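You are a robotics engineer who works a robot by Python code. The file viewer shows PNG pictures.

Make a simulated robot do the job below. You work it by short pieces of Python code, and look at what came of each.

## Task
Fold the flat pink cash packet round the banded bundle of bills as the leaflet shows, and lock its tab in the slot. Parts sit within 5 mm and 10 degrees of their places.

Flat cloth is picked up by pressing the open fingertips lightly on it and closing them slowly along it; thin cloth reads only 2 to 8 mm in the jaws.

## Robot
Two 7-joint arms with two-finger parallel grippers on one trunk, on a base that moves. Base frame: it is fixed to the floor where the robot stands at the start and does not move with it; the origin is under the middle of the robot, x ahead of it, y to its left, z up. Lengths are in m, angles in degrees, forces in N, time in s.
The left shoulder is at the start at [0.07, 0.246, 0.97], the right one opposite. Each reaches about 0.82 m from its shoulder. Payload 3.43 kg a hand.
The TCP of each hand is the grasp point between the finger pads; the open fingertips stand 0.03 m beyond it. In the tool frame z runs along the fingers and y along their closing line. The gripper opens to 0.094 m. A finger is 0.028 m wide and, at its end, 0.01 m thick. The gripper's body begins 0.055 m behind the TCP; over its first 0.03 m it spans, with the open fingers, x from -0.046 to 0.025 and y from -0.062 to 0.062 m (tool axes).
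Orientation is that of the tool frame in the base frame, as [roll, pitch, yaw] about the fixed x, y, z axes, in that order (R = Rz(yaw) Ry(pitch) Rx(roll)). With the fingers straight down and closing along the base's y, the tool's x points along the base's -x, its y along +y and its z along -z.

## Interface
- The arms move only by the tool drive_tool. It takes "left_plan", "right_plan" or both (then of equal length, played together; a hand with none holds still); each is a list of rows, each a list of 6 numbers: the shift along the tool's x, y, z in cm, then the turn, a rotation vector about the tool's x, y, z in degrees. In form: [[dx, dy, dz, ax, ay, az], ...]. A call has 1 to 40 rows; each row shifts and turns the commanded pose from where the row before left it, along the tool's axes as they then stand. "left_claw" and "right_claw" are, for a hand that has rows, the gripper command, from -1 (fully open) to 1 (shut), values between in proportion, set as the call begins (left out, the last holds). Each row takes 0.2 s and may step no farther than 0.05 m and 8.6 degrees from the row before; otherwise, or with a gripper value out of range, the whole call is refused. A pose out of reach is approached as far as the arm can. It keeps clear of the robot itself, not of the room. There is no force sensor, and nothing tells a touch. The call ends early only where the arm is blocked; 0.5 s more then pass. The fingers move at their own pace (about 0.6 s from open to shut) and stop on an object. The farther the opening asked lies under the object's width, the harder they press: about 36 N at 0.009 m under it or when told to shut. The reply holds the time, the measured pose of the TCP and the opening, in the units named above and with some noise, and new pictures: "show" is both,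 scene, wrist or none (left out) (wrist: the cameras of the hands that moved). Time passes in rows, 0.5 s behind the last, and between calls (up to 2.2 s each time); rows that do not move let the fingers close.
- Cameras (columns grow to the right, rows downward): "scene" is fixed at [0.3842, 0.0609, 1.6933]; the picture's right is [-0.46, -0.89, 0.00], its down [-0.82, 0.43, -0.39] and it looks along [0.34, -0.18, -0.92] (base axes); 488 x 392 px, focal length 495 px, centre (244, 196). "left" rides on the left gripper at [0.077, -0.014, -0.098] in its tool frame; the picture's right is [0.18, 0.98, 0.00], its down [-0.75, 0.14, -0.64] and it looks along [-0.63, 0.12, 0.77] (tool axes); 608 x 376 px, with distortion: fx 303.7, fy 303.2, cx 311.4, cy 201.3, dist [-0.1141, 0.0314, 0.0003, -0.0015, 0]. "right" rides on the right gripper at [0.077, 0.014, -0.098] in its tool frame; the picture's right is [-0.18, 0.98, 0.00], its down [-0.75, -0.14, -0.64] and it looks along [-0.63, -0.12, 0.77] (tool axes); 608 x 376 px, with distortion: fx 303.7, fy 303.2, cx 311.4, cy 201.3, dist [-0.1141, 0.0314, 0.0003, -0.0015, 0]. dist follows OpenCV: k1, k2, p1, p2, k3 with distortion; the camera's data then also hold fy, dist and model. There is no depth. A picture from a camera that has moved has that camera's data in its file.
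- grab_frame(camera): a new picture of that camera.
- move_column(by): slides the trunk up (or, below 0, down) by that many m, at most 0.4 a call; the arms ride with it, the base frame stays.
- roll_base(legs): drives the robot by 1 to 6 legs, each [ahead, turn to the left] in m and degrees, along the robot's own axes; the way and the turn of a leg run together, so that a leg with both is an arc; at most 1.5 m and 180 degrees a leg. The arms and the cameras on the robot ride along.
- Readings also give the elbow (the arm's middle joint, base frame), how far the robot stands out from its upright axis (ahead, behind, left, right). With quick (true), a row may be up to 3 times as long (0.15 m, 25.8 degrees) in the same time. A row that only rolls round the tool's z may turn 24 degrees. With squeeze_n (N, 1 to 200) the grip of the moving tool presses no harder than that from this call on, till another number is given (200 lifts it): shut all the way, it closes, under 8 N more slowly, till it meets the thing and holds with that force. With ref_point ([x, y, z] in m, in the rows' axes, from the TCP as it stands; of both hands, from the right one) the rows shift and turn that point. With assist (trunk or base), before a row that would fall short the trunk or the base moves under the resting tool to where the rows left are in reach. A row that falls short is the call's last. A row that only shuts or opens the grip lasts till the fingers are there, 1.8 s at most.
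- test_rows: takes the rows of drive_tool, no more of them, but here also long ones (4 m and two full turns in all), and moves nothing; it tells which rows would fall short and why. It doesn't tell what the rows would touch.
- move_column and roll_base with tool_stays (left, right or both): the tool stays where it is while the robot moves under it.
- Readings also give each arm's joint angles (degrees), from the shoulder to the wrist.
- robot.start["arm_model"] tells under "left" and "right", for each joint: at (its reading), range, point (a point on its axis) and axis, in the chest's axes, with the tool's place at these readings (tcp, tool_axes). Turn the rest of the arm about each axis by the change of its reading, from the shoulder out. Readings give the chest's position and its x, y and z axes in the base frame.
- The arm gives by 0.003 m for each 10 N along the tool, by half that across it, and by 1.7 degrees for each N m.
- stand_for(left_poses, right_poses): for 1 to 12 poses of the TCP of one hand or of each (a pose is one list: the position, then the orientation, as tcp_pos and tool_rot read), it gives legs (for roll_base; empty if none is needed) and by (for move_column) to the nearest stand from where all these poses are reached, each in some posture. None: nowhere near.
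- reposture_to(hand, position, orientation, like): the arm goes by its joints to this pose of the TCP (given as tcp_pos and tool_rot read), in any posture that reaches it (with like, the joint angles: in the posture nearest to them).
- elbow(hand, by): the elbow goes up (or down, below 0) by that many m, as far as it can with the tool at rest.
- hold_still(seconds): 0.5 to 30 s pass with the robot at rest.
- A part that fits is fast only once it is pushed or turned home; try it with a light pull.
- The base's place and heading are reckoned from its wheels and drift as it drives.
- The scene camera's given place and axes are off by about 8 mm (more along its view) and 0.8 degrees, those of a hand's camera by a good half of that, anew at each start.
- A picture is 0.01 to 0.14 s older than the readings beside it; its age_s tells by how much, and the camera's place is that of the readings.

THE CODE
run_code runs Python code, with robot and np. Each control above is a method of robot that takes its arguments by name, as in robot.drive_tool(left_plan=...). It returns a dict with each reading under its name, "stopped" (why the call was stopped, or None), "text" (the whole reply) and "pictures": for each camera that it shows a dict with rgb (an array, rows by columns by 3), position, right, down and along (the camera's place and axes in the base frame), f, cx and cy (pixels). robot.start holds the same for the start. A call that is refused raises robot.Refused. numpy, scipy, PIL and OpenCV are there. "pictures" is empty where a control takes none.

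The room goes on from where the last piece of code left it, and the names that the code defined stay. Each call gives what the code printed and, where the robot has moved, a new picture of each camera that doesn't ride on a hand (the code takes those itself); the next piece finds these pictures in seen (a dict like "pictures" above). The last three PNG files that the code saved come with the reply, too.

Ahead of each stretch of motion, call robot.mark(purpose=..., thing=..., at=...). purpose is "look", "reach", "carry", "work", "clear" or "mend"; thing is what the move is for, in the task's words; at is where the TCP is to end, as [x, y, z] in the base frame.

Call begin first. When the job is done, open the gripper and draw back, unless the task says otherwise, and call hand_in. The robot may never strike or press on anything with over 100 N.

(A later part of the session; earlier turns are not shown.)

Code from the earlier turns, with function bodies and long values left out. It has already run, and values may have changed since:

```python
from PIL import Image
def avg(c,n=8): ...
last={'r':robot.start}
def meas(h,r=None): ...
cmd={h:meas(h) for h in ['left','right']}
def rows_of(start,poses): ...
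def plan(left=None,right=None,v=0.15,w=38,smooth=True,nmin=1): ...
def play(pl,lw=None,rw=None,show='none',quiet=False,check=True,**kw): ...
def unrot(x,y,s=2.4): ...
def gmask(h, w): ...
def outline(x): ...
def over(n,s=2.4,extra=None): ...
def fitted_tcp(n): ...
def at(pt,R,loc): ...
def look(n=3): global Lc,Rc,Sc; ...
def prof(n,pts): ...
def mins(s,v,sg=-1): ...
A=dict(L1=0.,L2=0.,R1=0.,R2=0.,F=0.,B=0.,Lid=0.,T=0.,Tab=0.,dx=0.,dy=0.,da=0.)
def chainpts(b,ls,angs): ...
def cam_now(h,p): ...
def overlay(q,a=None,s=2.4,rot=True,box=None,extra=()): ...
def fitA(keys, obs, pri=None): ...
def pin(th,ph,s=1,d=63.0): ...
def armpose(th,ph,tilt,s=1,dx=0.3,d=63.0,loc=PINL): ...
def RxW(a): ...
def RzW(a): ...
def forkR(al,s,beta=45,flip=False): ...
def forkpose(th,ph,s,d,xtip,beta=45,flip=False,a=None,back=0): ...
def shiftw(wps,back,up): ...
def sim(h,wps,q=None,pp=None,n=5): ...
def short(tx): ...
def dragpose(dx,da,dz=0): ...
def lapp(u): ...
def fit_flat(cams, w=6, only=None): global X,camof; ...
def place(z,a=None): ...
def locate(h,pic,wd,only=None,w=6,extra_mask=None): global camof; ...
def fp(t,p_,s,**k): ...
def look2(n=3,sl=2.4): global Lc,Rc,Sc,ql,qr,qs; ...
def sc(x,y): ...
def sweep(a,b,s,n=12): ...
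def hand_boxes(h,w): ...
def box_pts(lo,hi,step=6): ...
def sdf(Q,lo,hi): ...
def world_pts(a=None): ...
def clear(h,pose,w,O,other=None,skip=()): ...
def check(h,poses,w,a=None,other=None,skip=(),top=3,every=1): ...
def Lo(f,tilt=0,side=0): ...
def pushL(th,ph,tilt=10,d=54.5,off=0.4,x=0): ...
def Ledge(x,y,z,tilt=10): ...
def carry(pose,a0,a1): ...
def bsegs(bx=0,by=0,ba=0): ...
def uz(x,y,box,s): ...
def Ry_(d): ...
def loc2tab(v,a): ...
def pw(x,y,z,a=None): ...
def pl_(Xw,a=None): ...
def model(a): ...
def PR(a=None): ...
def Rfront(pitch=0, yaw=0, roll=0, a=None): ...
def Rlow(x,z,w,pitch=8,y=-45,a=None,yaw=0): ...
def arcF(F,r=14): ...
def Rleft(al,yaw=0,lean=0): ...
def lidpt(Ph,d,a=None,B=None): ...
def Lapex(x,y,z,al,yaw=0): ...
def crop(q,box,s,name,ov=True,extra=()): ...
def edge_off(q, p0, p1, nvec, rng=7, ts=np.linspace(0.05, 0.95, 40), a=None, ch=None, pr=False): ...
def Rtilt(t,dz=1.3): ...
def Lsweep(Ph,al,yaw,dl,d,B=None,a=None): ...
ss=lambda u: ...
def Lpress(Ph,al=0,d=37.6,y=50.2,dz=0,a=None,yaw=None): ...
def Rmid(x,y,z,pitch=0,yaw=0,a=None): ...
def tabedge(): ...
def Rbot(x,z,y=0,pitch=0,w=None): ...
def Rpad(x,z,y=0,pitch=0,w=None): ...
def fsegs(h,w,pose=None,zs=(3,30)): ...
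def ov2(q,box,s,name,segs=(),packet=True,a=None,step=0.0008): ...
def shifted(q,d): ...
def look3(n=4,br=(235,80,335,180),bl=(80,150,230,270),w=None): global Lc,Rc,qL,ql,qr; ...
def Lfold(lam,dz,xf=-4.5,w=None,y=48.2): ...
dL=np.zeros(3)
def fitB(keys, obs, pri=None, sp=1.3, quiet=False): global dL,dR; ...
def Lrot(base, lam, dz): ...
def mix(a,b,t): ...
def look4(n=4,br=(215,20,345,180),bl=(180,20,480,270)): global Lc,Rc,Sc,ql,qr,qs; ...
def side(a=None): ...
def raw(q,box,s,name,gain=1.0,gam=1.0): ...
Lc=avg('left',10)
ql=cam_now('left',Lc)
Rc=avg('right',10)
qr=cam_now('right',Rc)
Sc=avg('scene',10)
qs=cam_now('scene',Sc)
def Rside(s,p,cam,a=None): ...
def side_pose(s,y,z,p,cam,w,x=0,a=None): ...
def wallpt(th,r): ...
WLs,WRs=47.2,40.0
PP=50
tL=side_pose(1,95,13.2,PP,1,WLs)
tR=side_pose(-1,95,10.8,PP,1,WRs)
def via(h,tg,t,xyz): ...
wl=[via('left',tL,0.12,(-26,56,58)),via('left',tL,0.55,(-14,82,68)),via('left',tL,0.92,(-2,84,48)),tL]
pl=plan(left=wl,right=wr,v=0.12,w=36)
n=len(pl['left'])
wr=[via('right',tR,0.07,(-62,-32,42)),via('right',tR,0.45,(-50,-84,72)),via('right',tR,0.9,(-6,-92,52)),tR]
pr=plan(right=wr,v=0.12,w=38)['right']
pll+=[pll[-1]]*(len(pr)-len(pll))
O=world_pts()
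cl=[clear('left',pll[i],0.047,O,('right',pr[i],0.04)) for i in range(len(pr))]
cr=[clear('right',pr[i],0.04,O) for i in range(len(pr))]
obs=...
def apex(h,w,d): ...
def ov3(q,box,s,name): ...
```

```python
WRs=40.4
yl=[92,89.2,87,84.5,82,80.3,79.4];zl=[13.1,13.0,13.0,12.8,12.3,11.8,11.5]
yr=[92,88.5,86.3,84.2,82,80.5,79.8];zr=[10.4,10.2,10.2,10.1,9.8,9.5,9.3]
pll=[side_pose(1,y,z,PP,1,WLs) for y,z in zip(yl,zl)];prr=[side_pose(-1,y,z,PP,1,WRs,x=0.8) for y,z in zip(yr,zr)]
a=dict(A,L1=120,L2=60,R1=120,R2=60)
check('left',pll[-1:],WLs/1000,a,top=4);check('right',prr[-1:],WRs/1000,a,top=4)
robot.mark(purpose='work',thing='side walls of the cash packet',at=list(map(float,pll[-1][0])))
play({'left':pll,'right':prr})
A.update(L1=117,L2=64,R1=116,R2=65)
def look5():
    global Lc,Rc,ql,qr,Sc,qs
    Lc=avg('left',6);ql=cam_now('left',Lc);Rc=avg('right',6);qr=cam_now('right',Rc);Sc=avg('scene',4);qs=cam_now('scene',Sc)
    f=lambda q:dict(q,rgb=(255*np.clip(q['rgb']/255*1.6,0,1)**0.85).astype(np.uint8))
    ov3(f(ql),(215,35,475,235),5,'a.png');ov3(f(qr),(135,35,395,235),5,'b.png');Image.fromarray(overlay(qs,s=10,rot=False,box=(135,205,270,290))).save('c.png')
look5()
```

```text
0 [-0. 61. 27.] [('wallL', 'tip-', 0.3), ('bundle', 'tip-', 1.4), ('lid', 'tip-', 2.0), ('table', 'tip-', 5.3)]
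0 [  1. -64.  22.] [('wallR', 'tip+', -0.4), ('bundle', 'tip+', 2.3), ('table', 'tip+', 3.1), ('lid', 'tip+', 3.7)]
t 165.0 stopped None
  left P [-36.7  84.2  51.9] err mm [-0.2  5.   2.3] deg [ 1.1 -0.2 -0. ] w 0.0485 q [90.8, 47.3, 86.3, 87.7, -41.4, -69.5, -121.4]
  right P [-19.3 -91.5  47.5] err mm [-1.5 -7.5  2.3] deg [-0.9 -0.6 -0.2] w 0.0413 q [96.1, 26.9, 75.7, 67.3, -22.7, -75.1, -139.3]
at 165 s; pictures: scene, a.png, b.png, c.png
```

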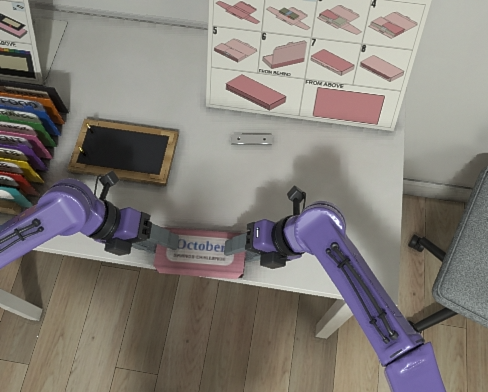

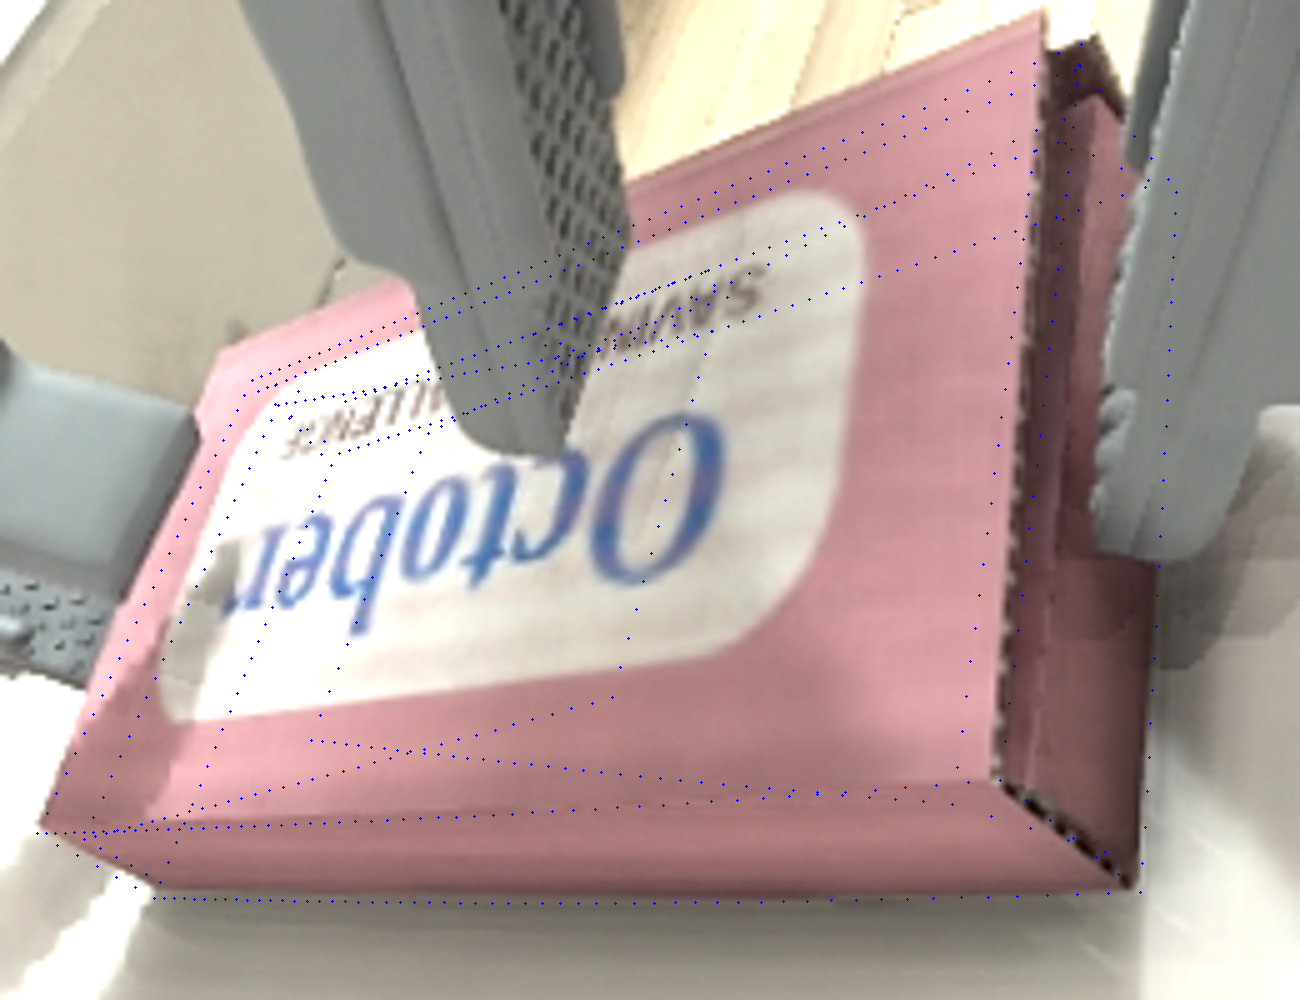

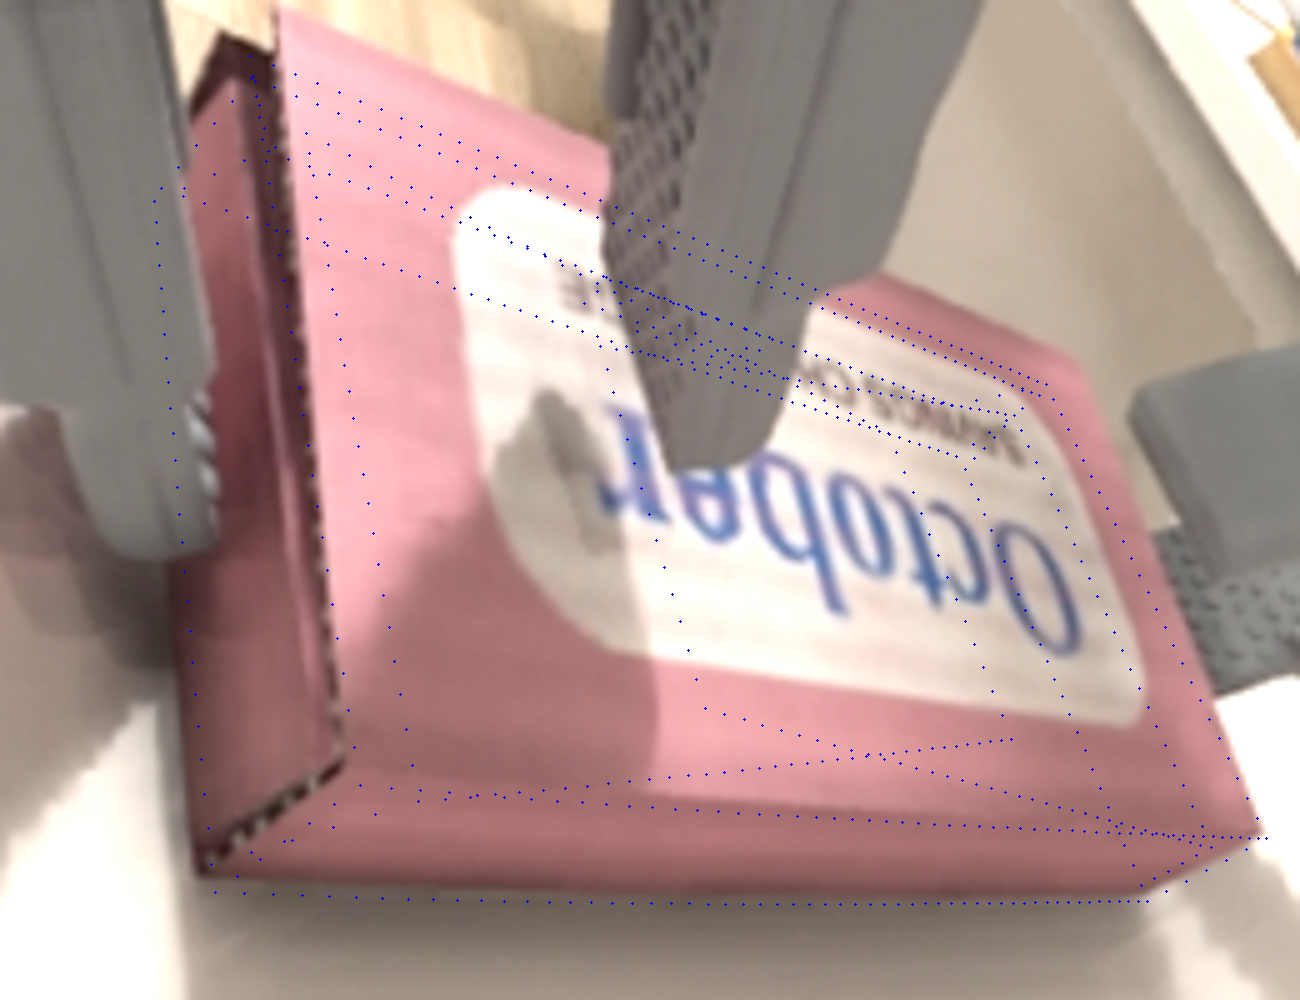

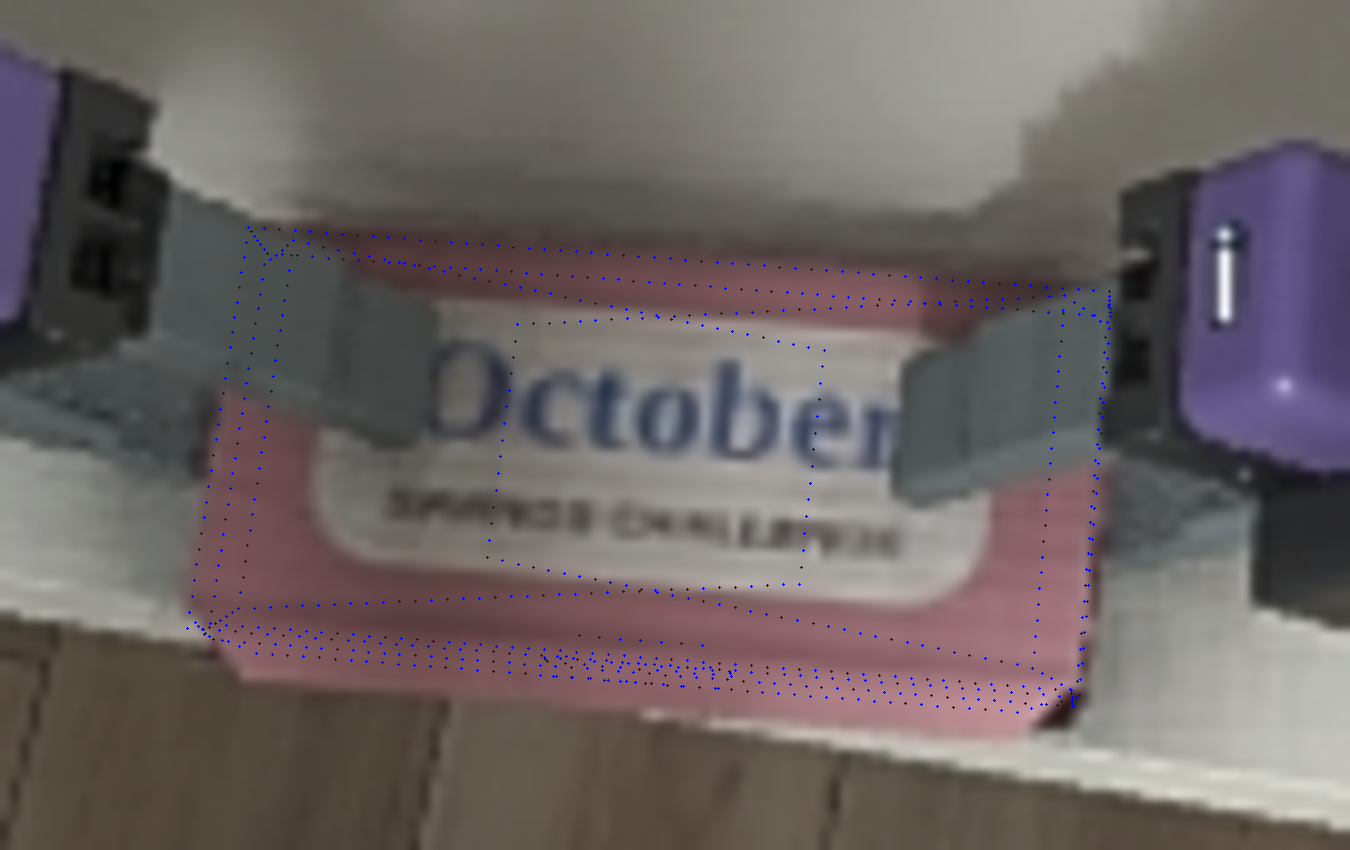

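```python
Lc=avg('left',10);ql=cam_now('left',Lc);Rc=avg('right',10);qr=cam_now('right',Rc)
raw(ql,(215,140,305,245),11,'a.png',2.0,0.8);raw(qr,(305,140,395,245),11,'b.png',2.0,0.8)
im=np.vstack([np.array(Image.fromarray(q['rgb']).rotate(180).resize((1064,658),Image.BICUBIC)) for q in (ql,qr)]);Image.fromarray(im).save('c.png')
print(last['r']['text'][:900])
```

```text
time: 165.0
left_tcp_pos: [0.7193, 0.0908, 0.8019]
left_tool_rot: [141.1, -0.3, -32.3]
left_width: 0.0485
left_joint angles: [90.8, 47.3, 86.3, 87.7, -41.4, -69.5, -121.4]
left_elbow: [0.6983, 0.5171, 0.967]
right_tcp_pos: [0.6235, -0.0575, 0.7975]
right_tool_rot: [-141.0, -0.5, -32.5]
right_width: 0.0413
right_joint angles: [96.1, 26.9, 75.7, 67.3, -22.7, -75.1, -139.3]
right_elbow: [0.229, -0.1218, 0.9884]
left joints allow a turn about the tool's z of: [60.0, -350.0]
right joints allow a turn about the tool's z of: [350.0, -40.0]
trunk travel left (down, up): [-0.549, 0.291]
robot x, y, heading: [0.1969, 0.3664, -40.3]
stands out: [0.714, 0.272, 0.508, 0.426]
chest position: [0.1949, 0.3673, 0.9673]
chest axes: [[0.7636, -0.6457, 0.0009], [0.6457, 0.7636, -0.0003], [-0.0005, 0.0008, 1.0]]
at 165 s; pictures: a.png, b.png, c.png
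```

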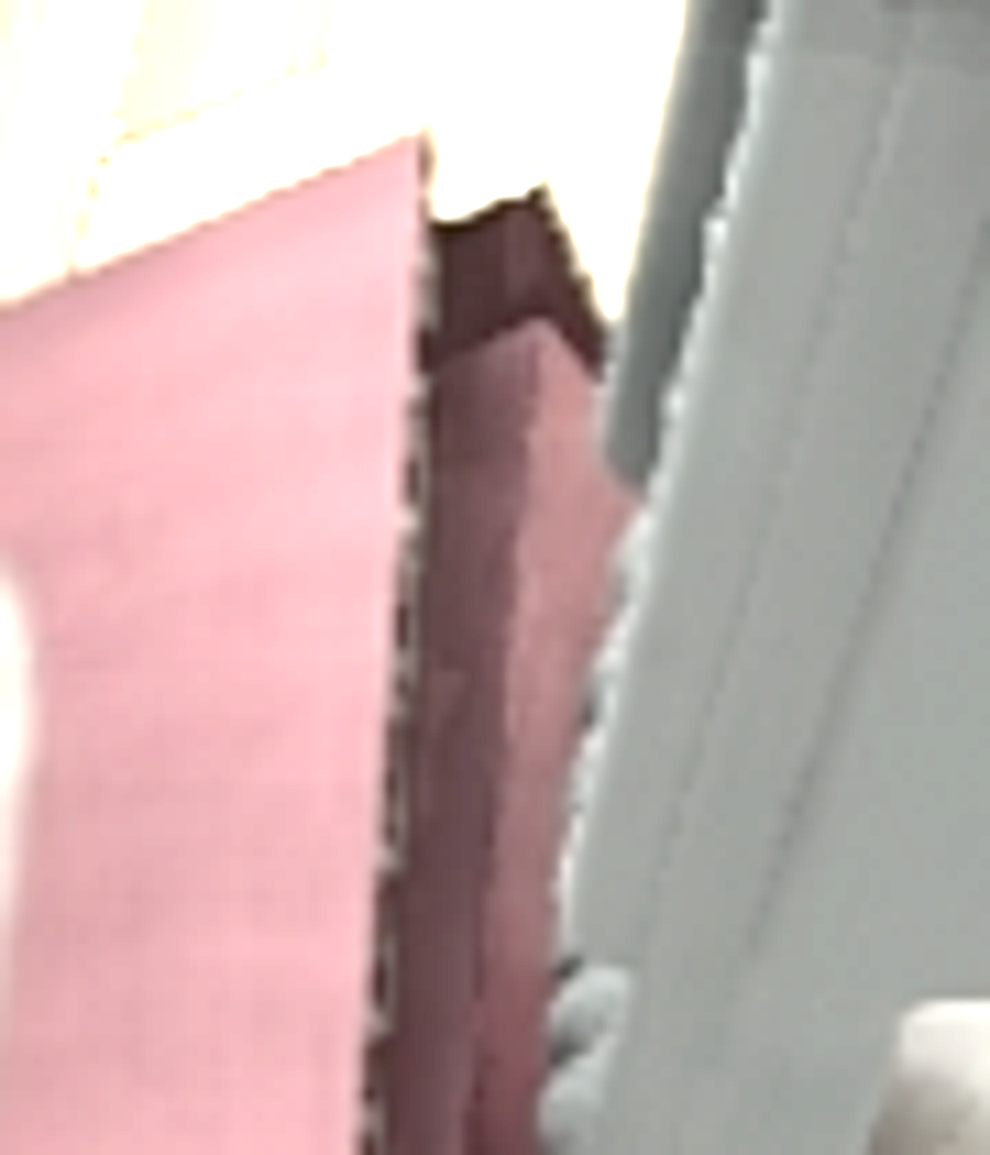

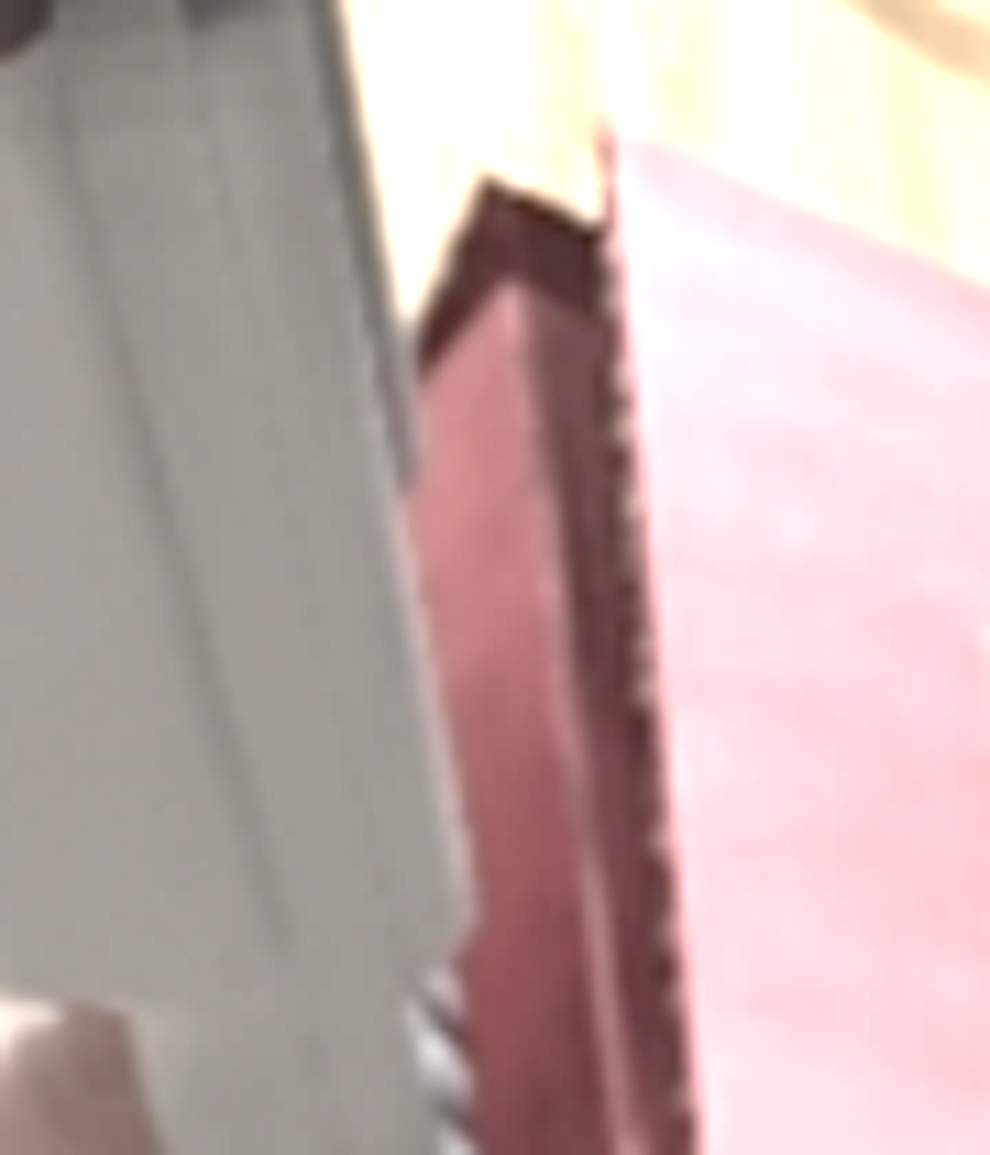

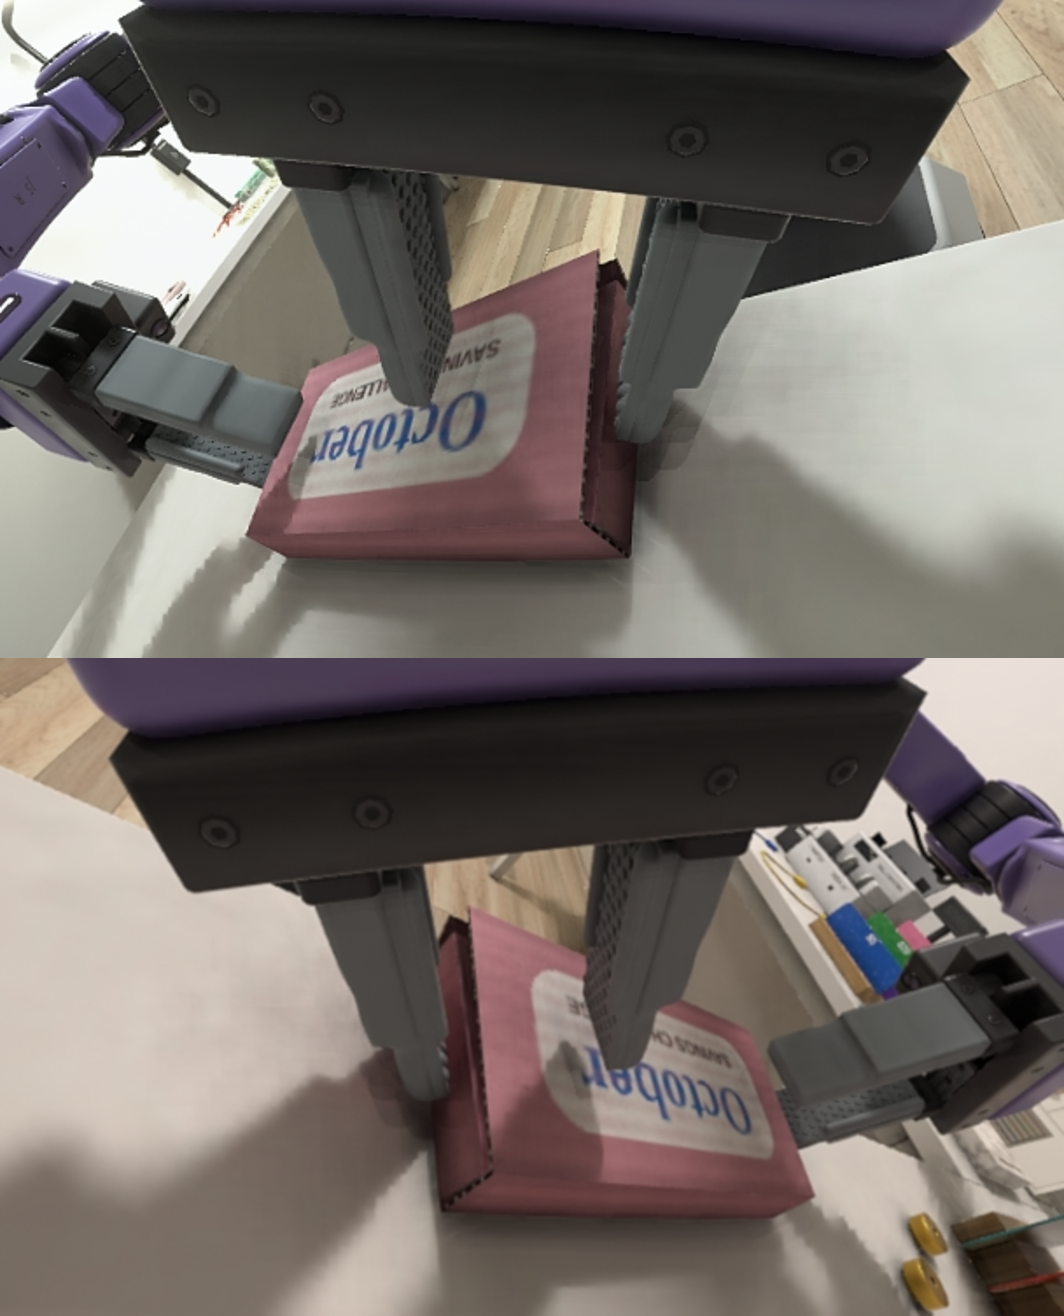

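```python
zl_=(215,140,305,245);zr_=(305,140,395,245);ol=(215,35,475,235);orr=(135,35,395,235)
def sz(x,y,b=(135,205),s=10): return (b[0]+x/s-.5,b[1]+y/s-.5)
obs=[('l','B2l',uz(422,130,zl_,11)),('l','F3l',uz(547,187,zl_,11)),('l','L1f',uz(538,320,zl_,11)),('l','B1l',uz(998,783,ol,5)),('l','B0l',uz(1137,890,ol,5)),('l','B1r',uz(42,820,ol,5)),('l','B0r',uz(160,890,ol,5)),('l','B2r',uz(218,352,ol,5)),('l',('L1f','L1b'),uz(1035,760,ol,5)),('l',('L0f','L0b'),uz(1157,570,ol,5)),
('r','B2r',uz(607,125,zr_,11)),('r','F3r',uz(487,178,zr_,11)),('r','R1f',uz(512,283,zr_,11)),('r','B1r',uz(343,765,orr,5)),('r','B0r',uz(200,875,orr,5)),('r','B1l',uz(1262,830,orr,5)),('r','B0l',uz(1145,892,orr,5)),('r','B2l',uz(1078,358,orr,5)),('r',('R1f','R1b'),uz(315,680,orr,5)),('r',('R0f','R0b'),uz(167,580,orr,5)),
('s','B3l',sz(243,680)),('s','B3r',sz(1030,738)),('s','F3r',sz(1075,728))]
A.update(L1=98,R1=98,T=50,F=65,Lid=80)
fitB(['dx','dy','da','B','Lid','L1','R1','F','T','dz','ta'],obs,dict(dx=2,dy=2,da=1,B=5,Lid=10,dz=2,ta=2))
print(apex('left',48.5,dL),apex('right',41.3,dR));print(side())
f=lambda q:dict(q,rgb=(255*np.clip(q['rgb']/255*1.6,0,1)**0.85).astype(np.uint8))
A.update(L2=180-A['L1'],R2=180-A['R1'])
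ov3(f(shifted(ql,dL)),ol,5,'a.png');ov3(f(shifted(qr,dR)),orr,5,'b.png');Image.fromarray(overlay(qs,s=10,rot=False,box=(135,205,270,290))).save('c.png')
```

```text
{'dx': (-27.6, 0.7), 'dy': (-2.4, 0.5), 'da': (6.0, 0.1), 'B': (94.7, 0.6), 'Lid': (80.3, 0.5), 'L1': (87.8, 0.9), 'R1': (88.3, 0.9), 'F': (62.2, 1.8), 'T': (52.2, 8.2), 'dz': (-0.1, 0.8), 'ta': (0.3, 0.2)} dL [ 0.7 -0.9  0.7] dR [ 1.1  0.2 -0.1] [-0.6  0.7  0.3 -0.1 -0.7 -0.   0.2  0.8  0.3  0.3  0.1 -1.7  0.4 -0.3 -0.7 -1.1  0.6  0.  -0.4  1.1 -0.3  0.1 -0.3 -0.3  0.1 -0.1  0.5  0.3  0.  -0.7  0.6
 -0.7  0.2 -0.3  0.4 -0.9  0.5 -0.2 -1.1  0.3 -0.   0.7]
left tip true [ 1.1 67.4 29.3] cmd [-0.1 62.8 26.7]
right tip true [  0.3 -70.4  24.1] cmd [  1.2 -62.9  22.3]
(array([ 1. , 86.2, 14. ]), array([-0.2, 81.3, 11.1])) (array([  0.4, -86.4,  11.1]), array([  1.2, -78.7,   9. ]))
(array([[-42.8,  29.2],
       [-51.6,  19.6],
       [-45.3,  14.3]]), array([[-42.3,   4.9],
       [-44.9,   9.8],
       [-49.1,  17.7]]))
at 165 s; pictures: a.png, b.png, c.png
```

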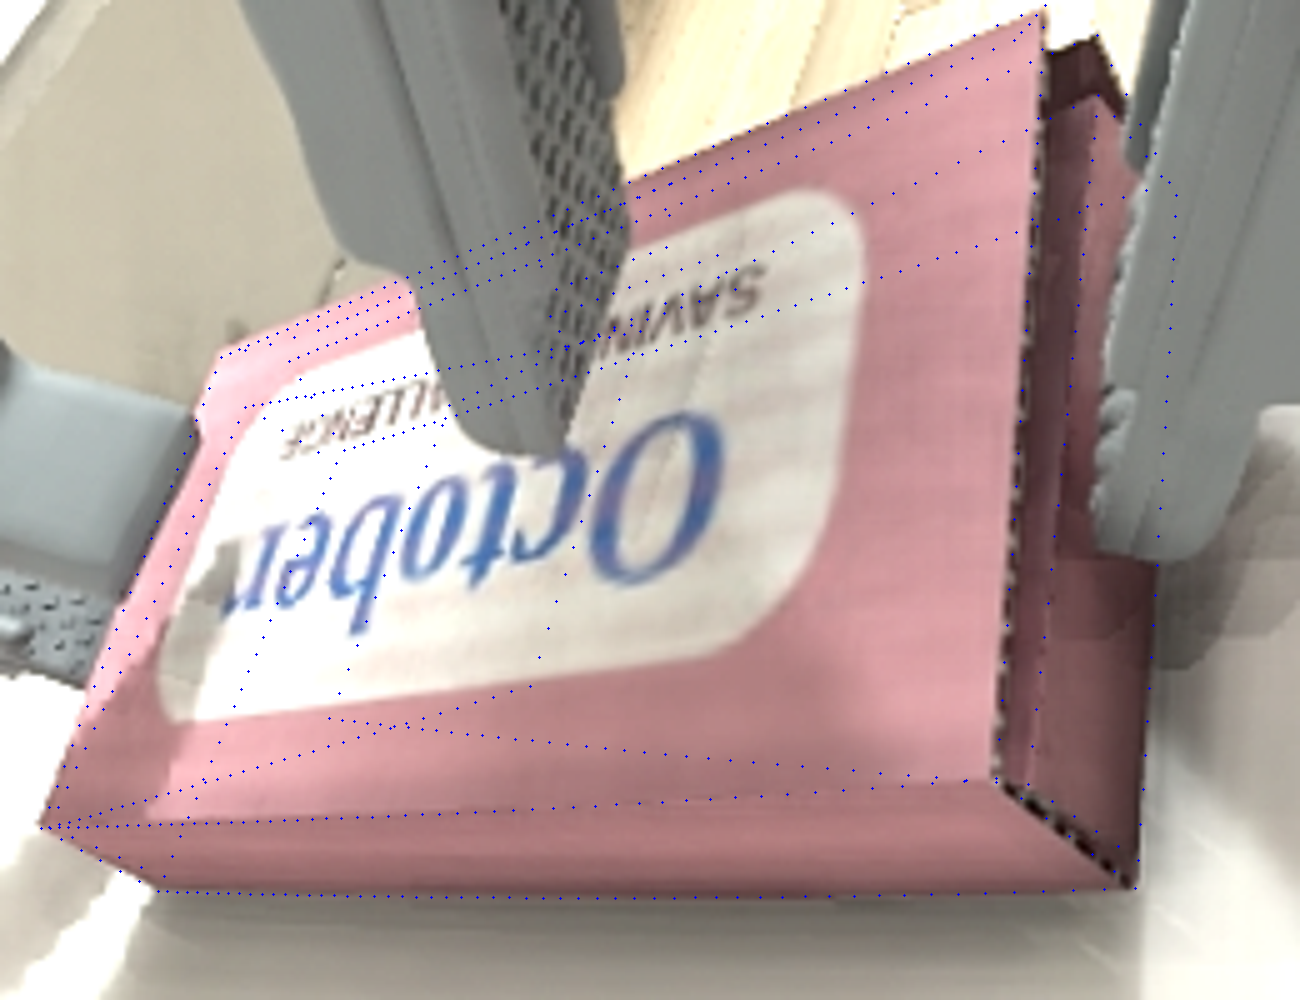

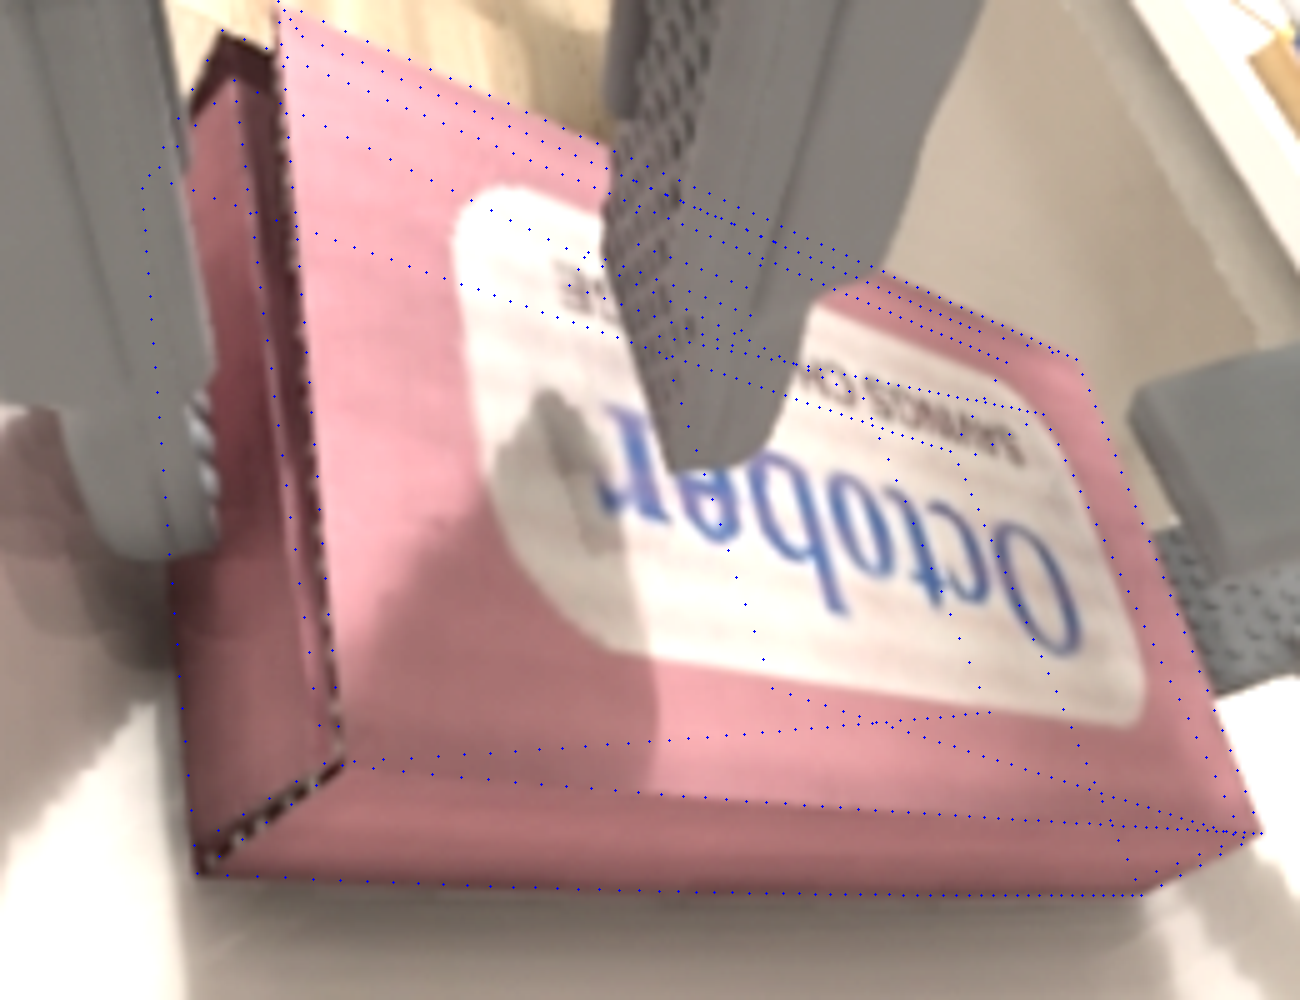

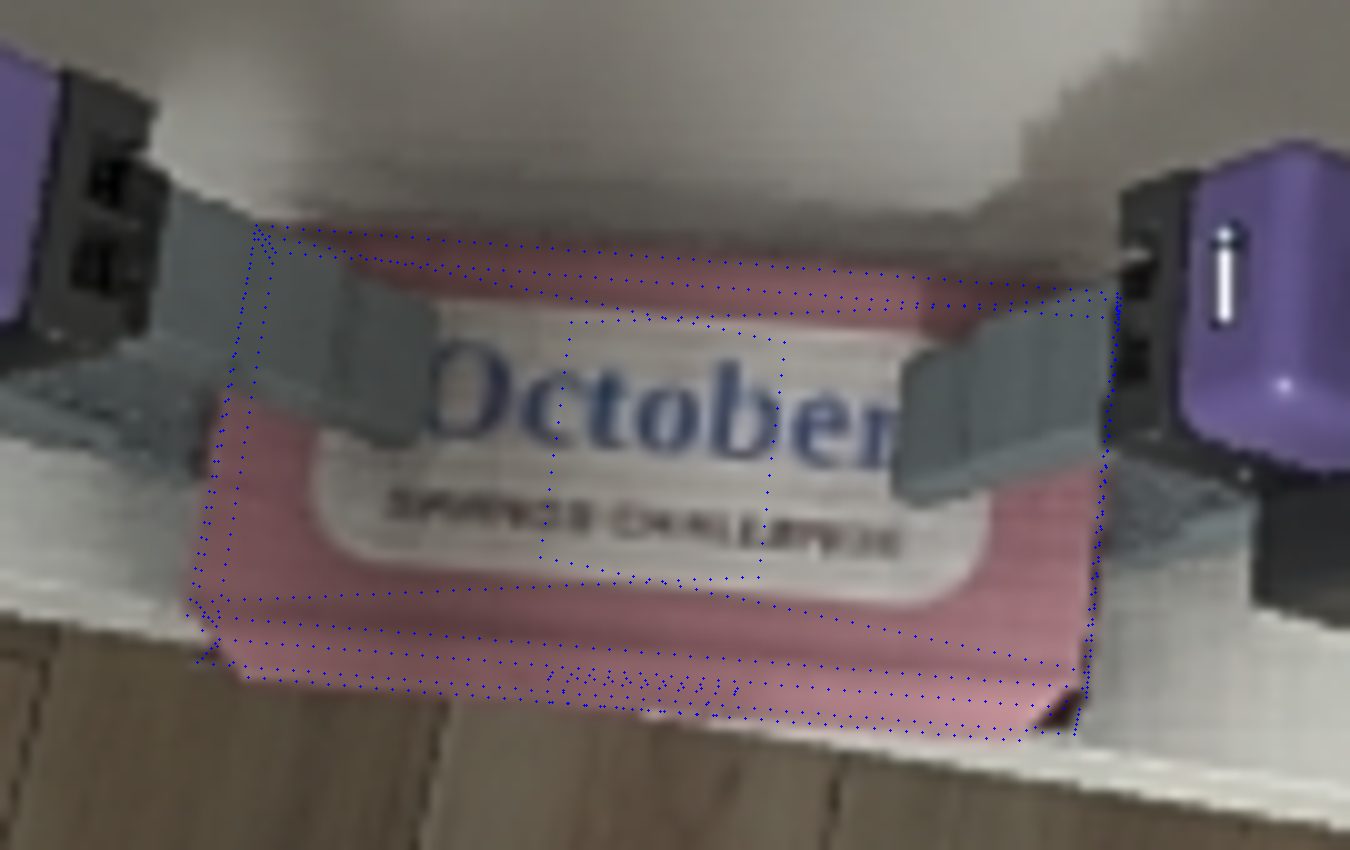

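```python
print('tuck free edge',edge_off(qs,(-51.6,-10,19.6),(-51.6,60,19.6),(-1,0,0)),edge_off(qs,(-51.6,-70,19.6),(-51.6,-40,19.6),(-1,0,0)),'back edge',edge_off(qs,(40,-40,0.5),(40,40,0.5),(1,0,0)),'label front',edge_off(qs,(-28,-45,28.3),(-28,45,28.3),(-1,0,0)),'label back',edge_off(qs,(24,-25,23.8),(24,25,23.8),(1,0,0)))
pll=[side_pose(1,y,z,PP,1,WLs) for y,z in [(84,12),(87,12.8),(89.5,13),(90.5,13)]];prr=[side_pose(-1,y,z,PP,1,WRs,x=1.0) for y,z in [(82,9.6),(86,10.2),(88.5,10.4),(89.8,10.4)]]
robot.mark(purpose='mend',thing='side walls of the cash packet',at=list(map(float,pll[-1][0])))
play({'left':pll,'right':prr})
look5()
```

```text
tuck free edge [0.97, 0.7] [5.82, 0.08] back edge [-5.17, 54.86] label front [1.65, 1.6] label back [2.02, 1.8]
t 166.7 stopped None
  left P [-37.5  88.   50.4] err mm [-0.1 -0.8 -0.7] deg [ 0.2 -0.1  0. ] w 0.0472 q [90.2, 48.4, 86.5, 88.2, -40.7, -68.9, -122.9]
  right P [-19.4 -97.1  46.3] err mm [-2.3 -1.6 -0.1] deg [-0.1 -0.1  0.1] w 0.0402 q [95.8, 28.0, 75.9, 67.9, -22.2, -75.1, -140.1]
at 167 s; pictures: scene, a.png, b.png, c.png
```

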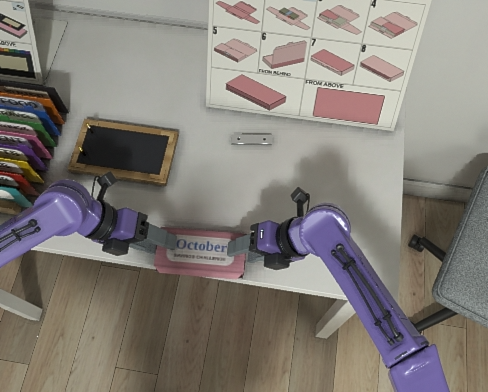

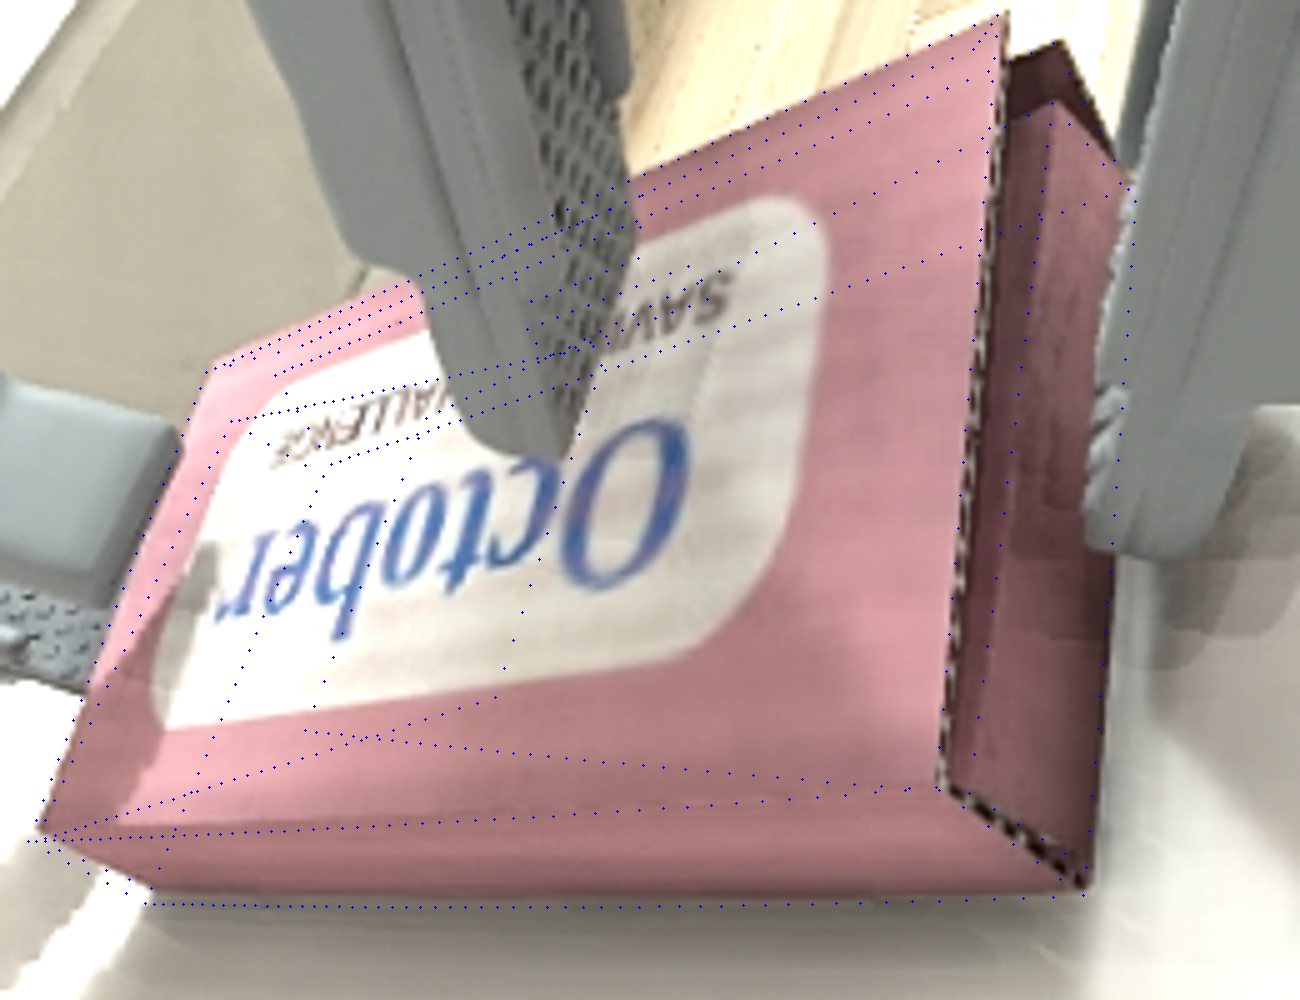

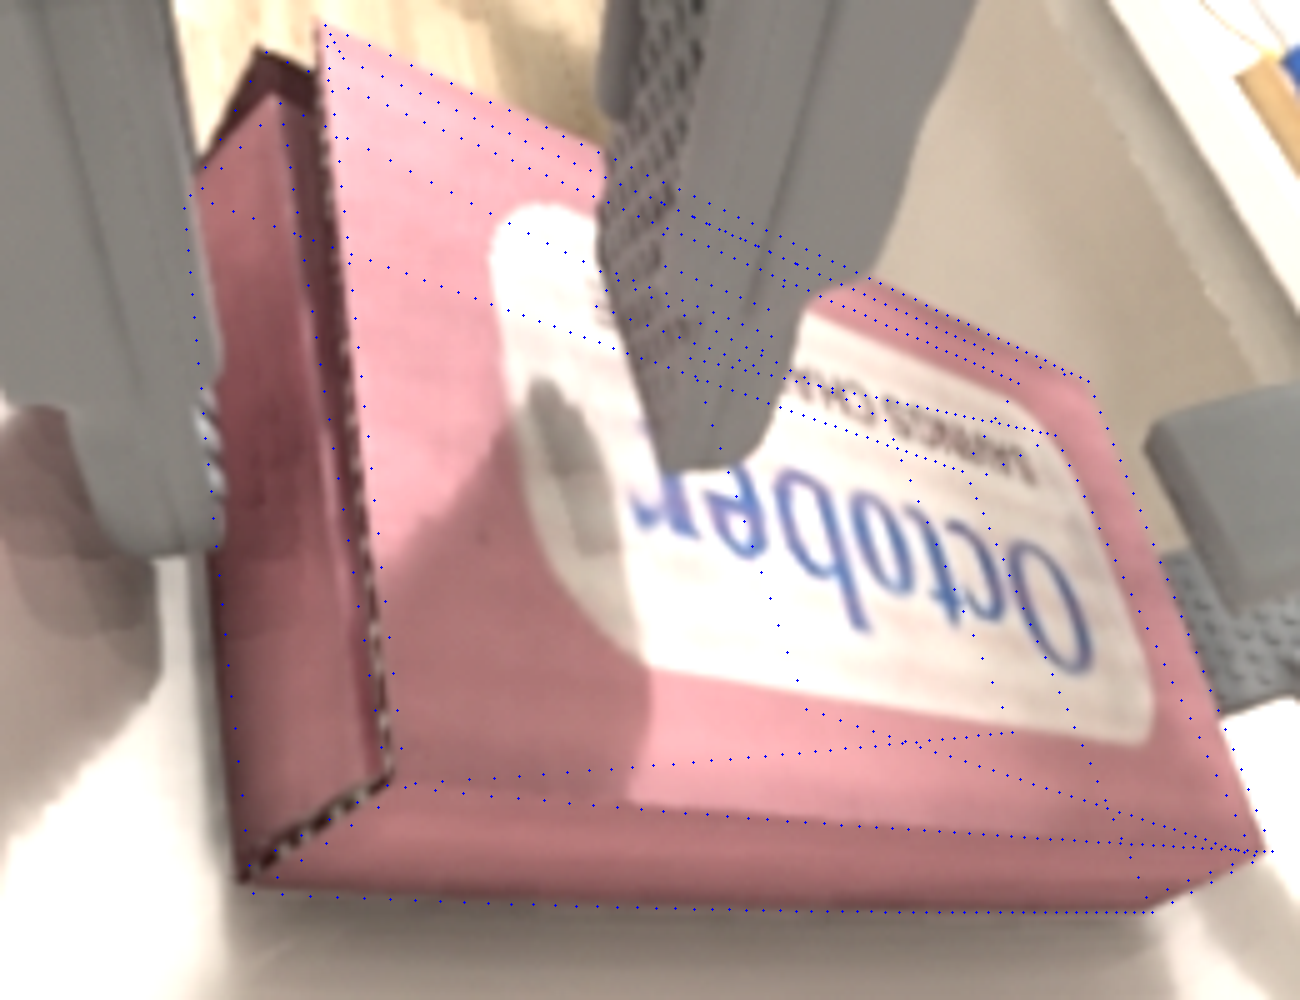

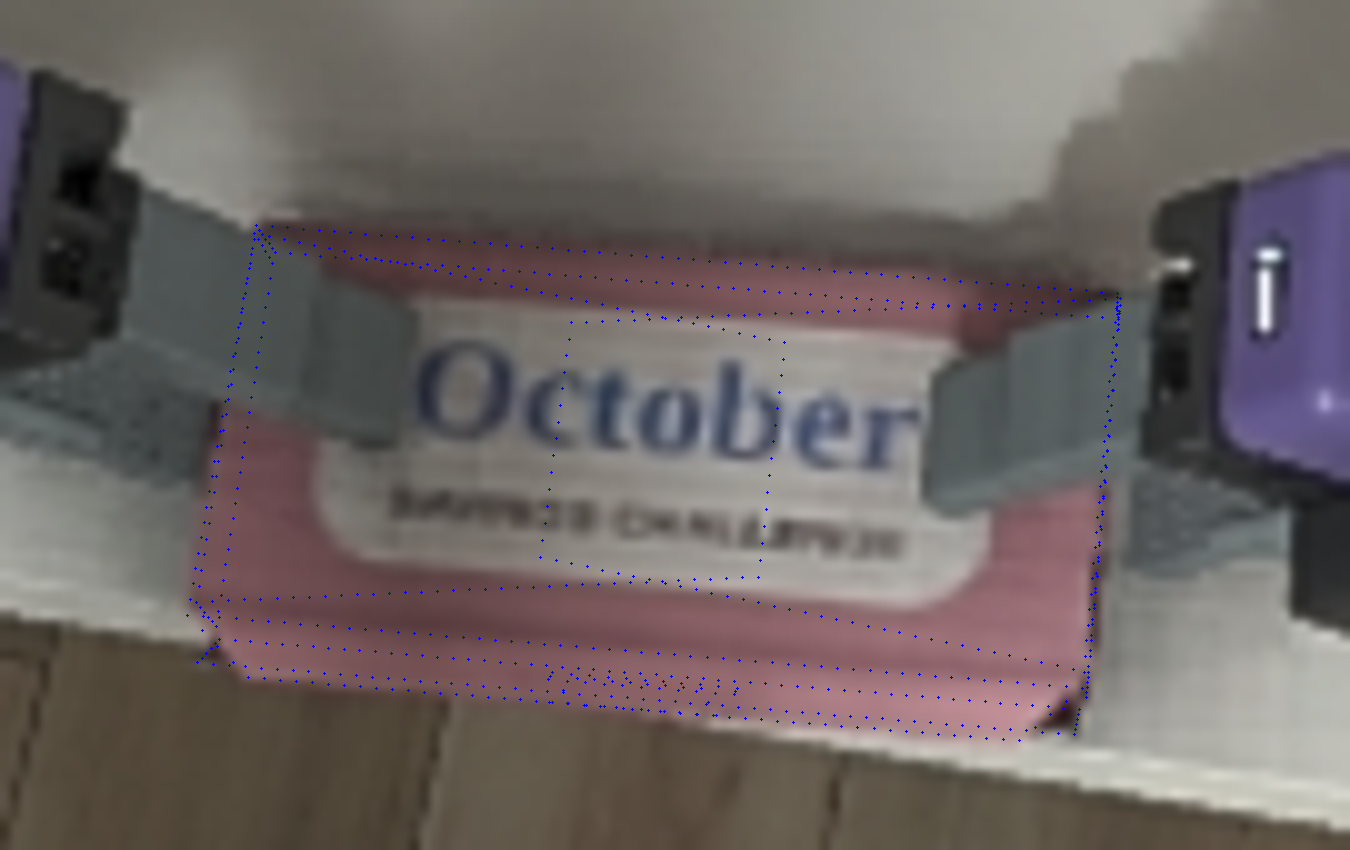

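```python
print(A)
look5()
```

```text
{'L1': 87.8220802836175, 'L2': 92.1779197163825, 'R1': 88.30354870154413, 'R2': 91.69645129845587, 'F': 62.16306542578327, 'B': 94.71424692961396, 'Lid': 80.30720078937662, 'T': 52.23497261524644, 'Tab': 92.29610369642272, 'dx': -27.5914937184915, 'dy': -2.4085115967782507, 'da': 5.986845489276292, 'ta': 0.28622912458057376, 'tx': -15.2, 'dz': -0.0626882613124858}
at 167 s; pictures: a.png, b.png, c.png
```

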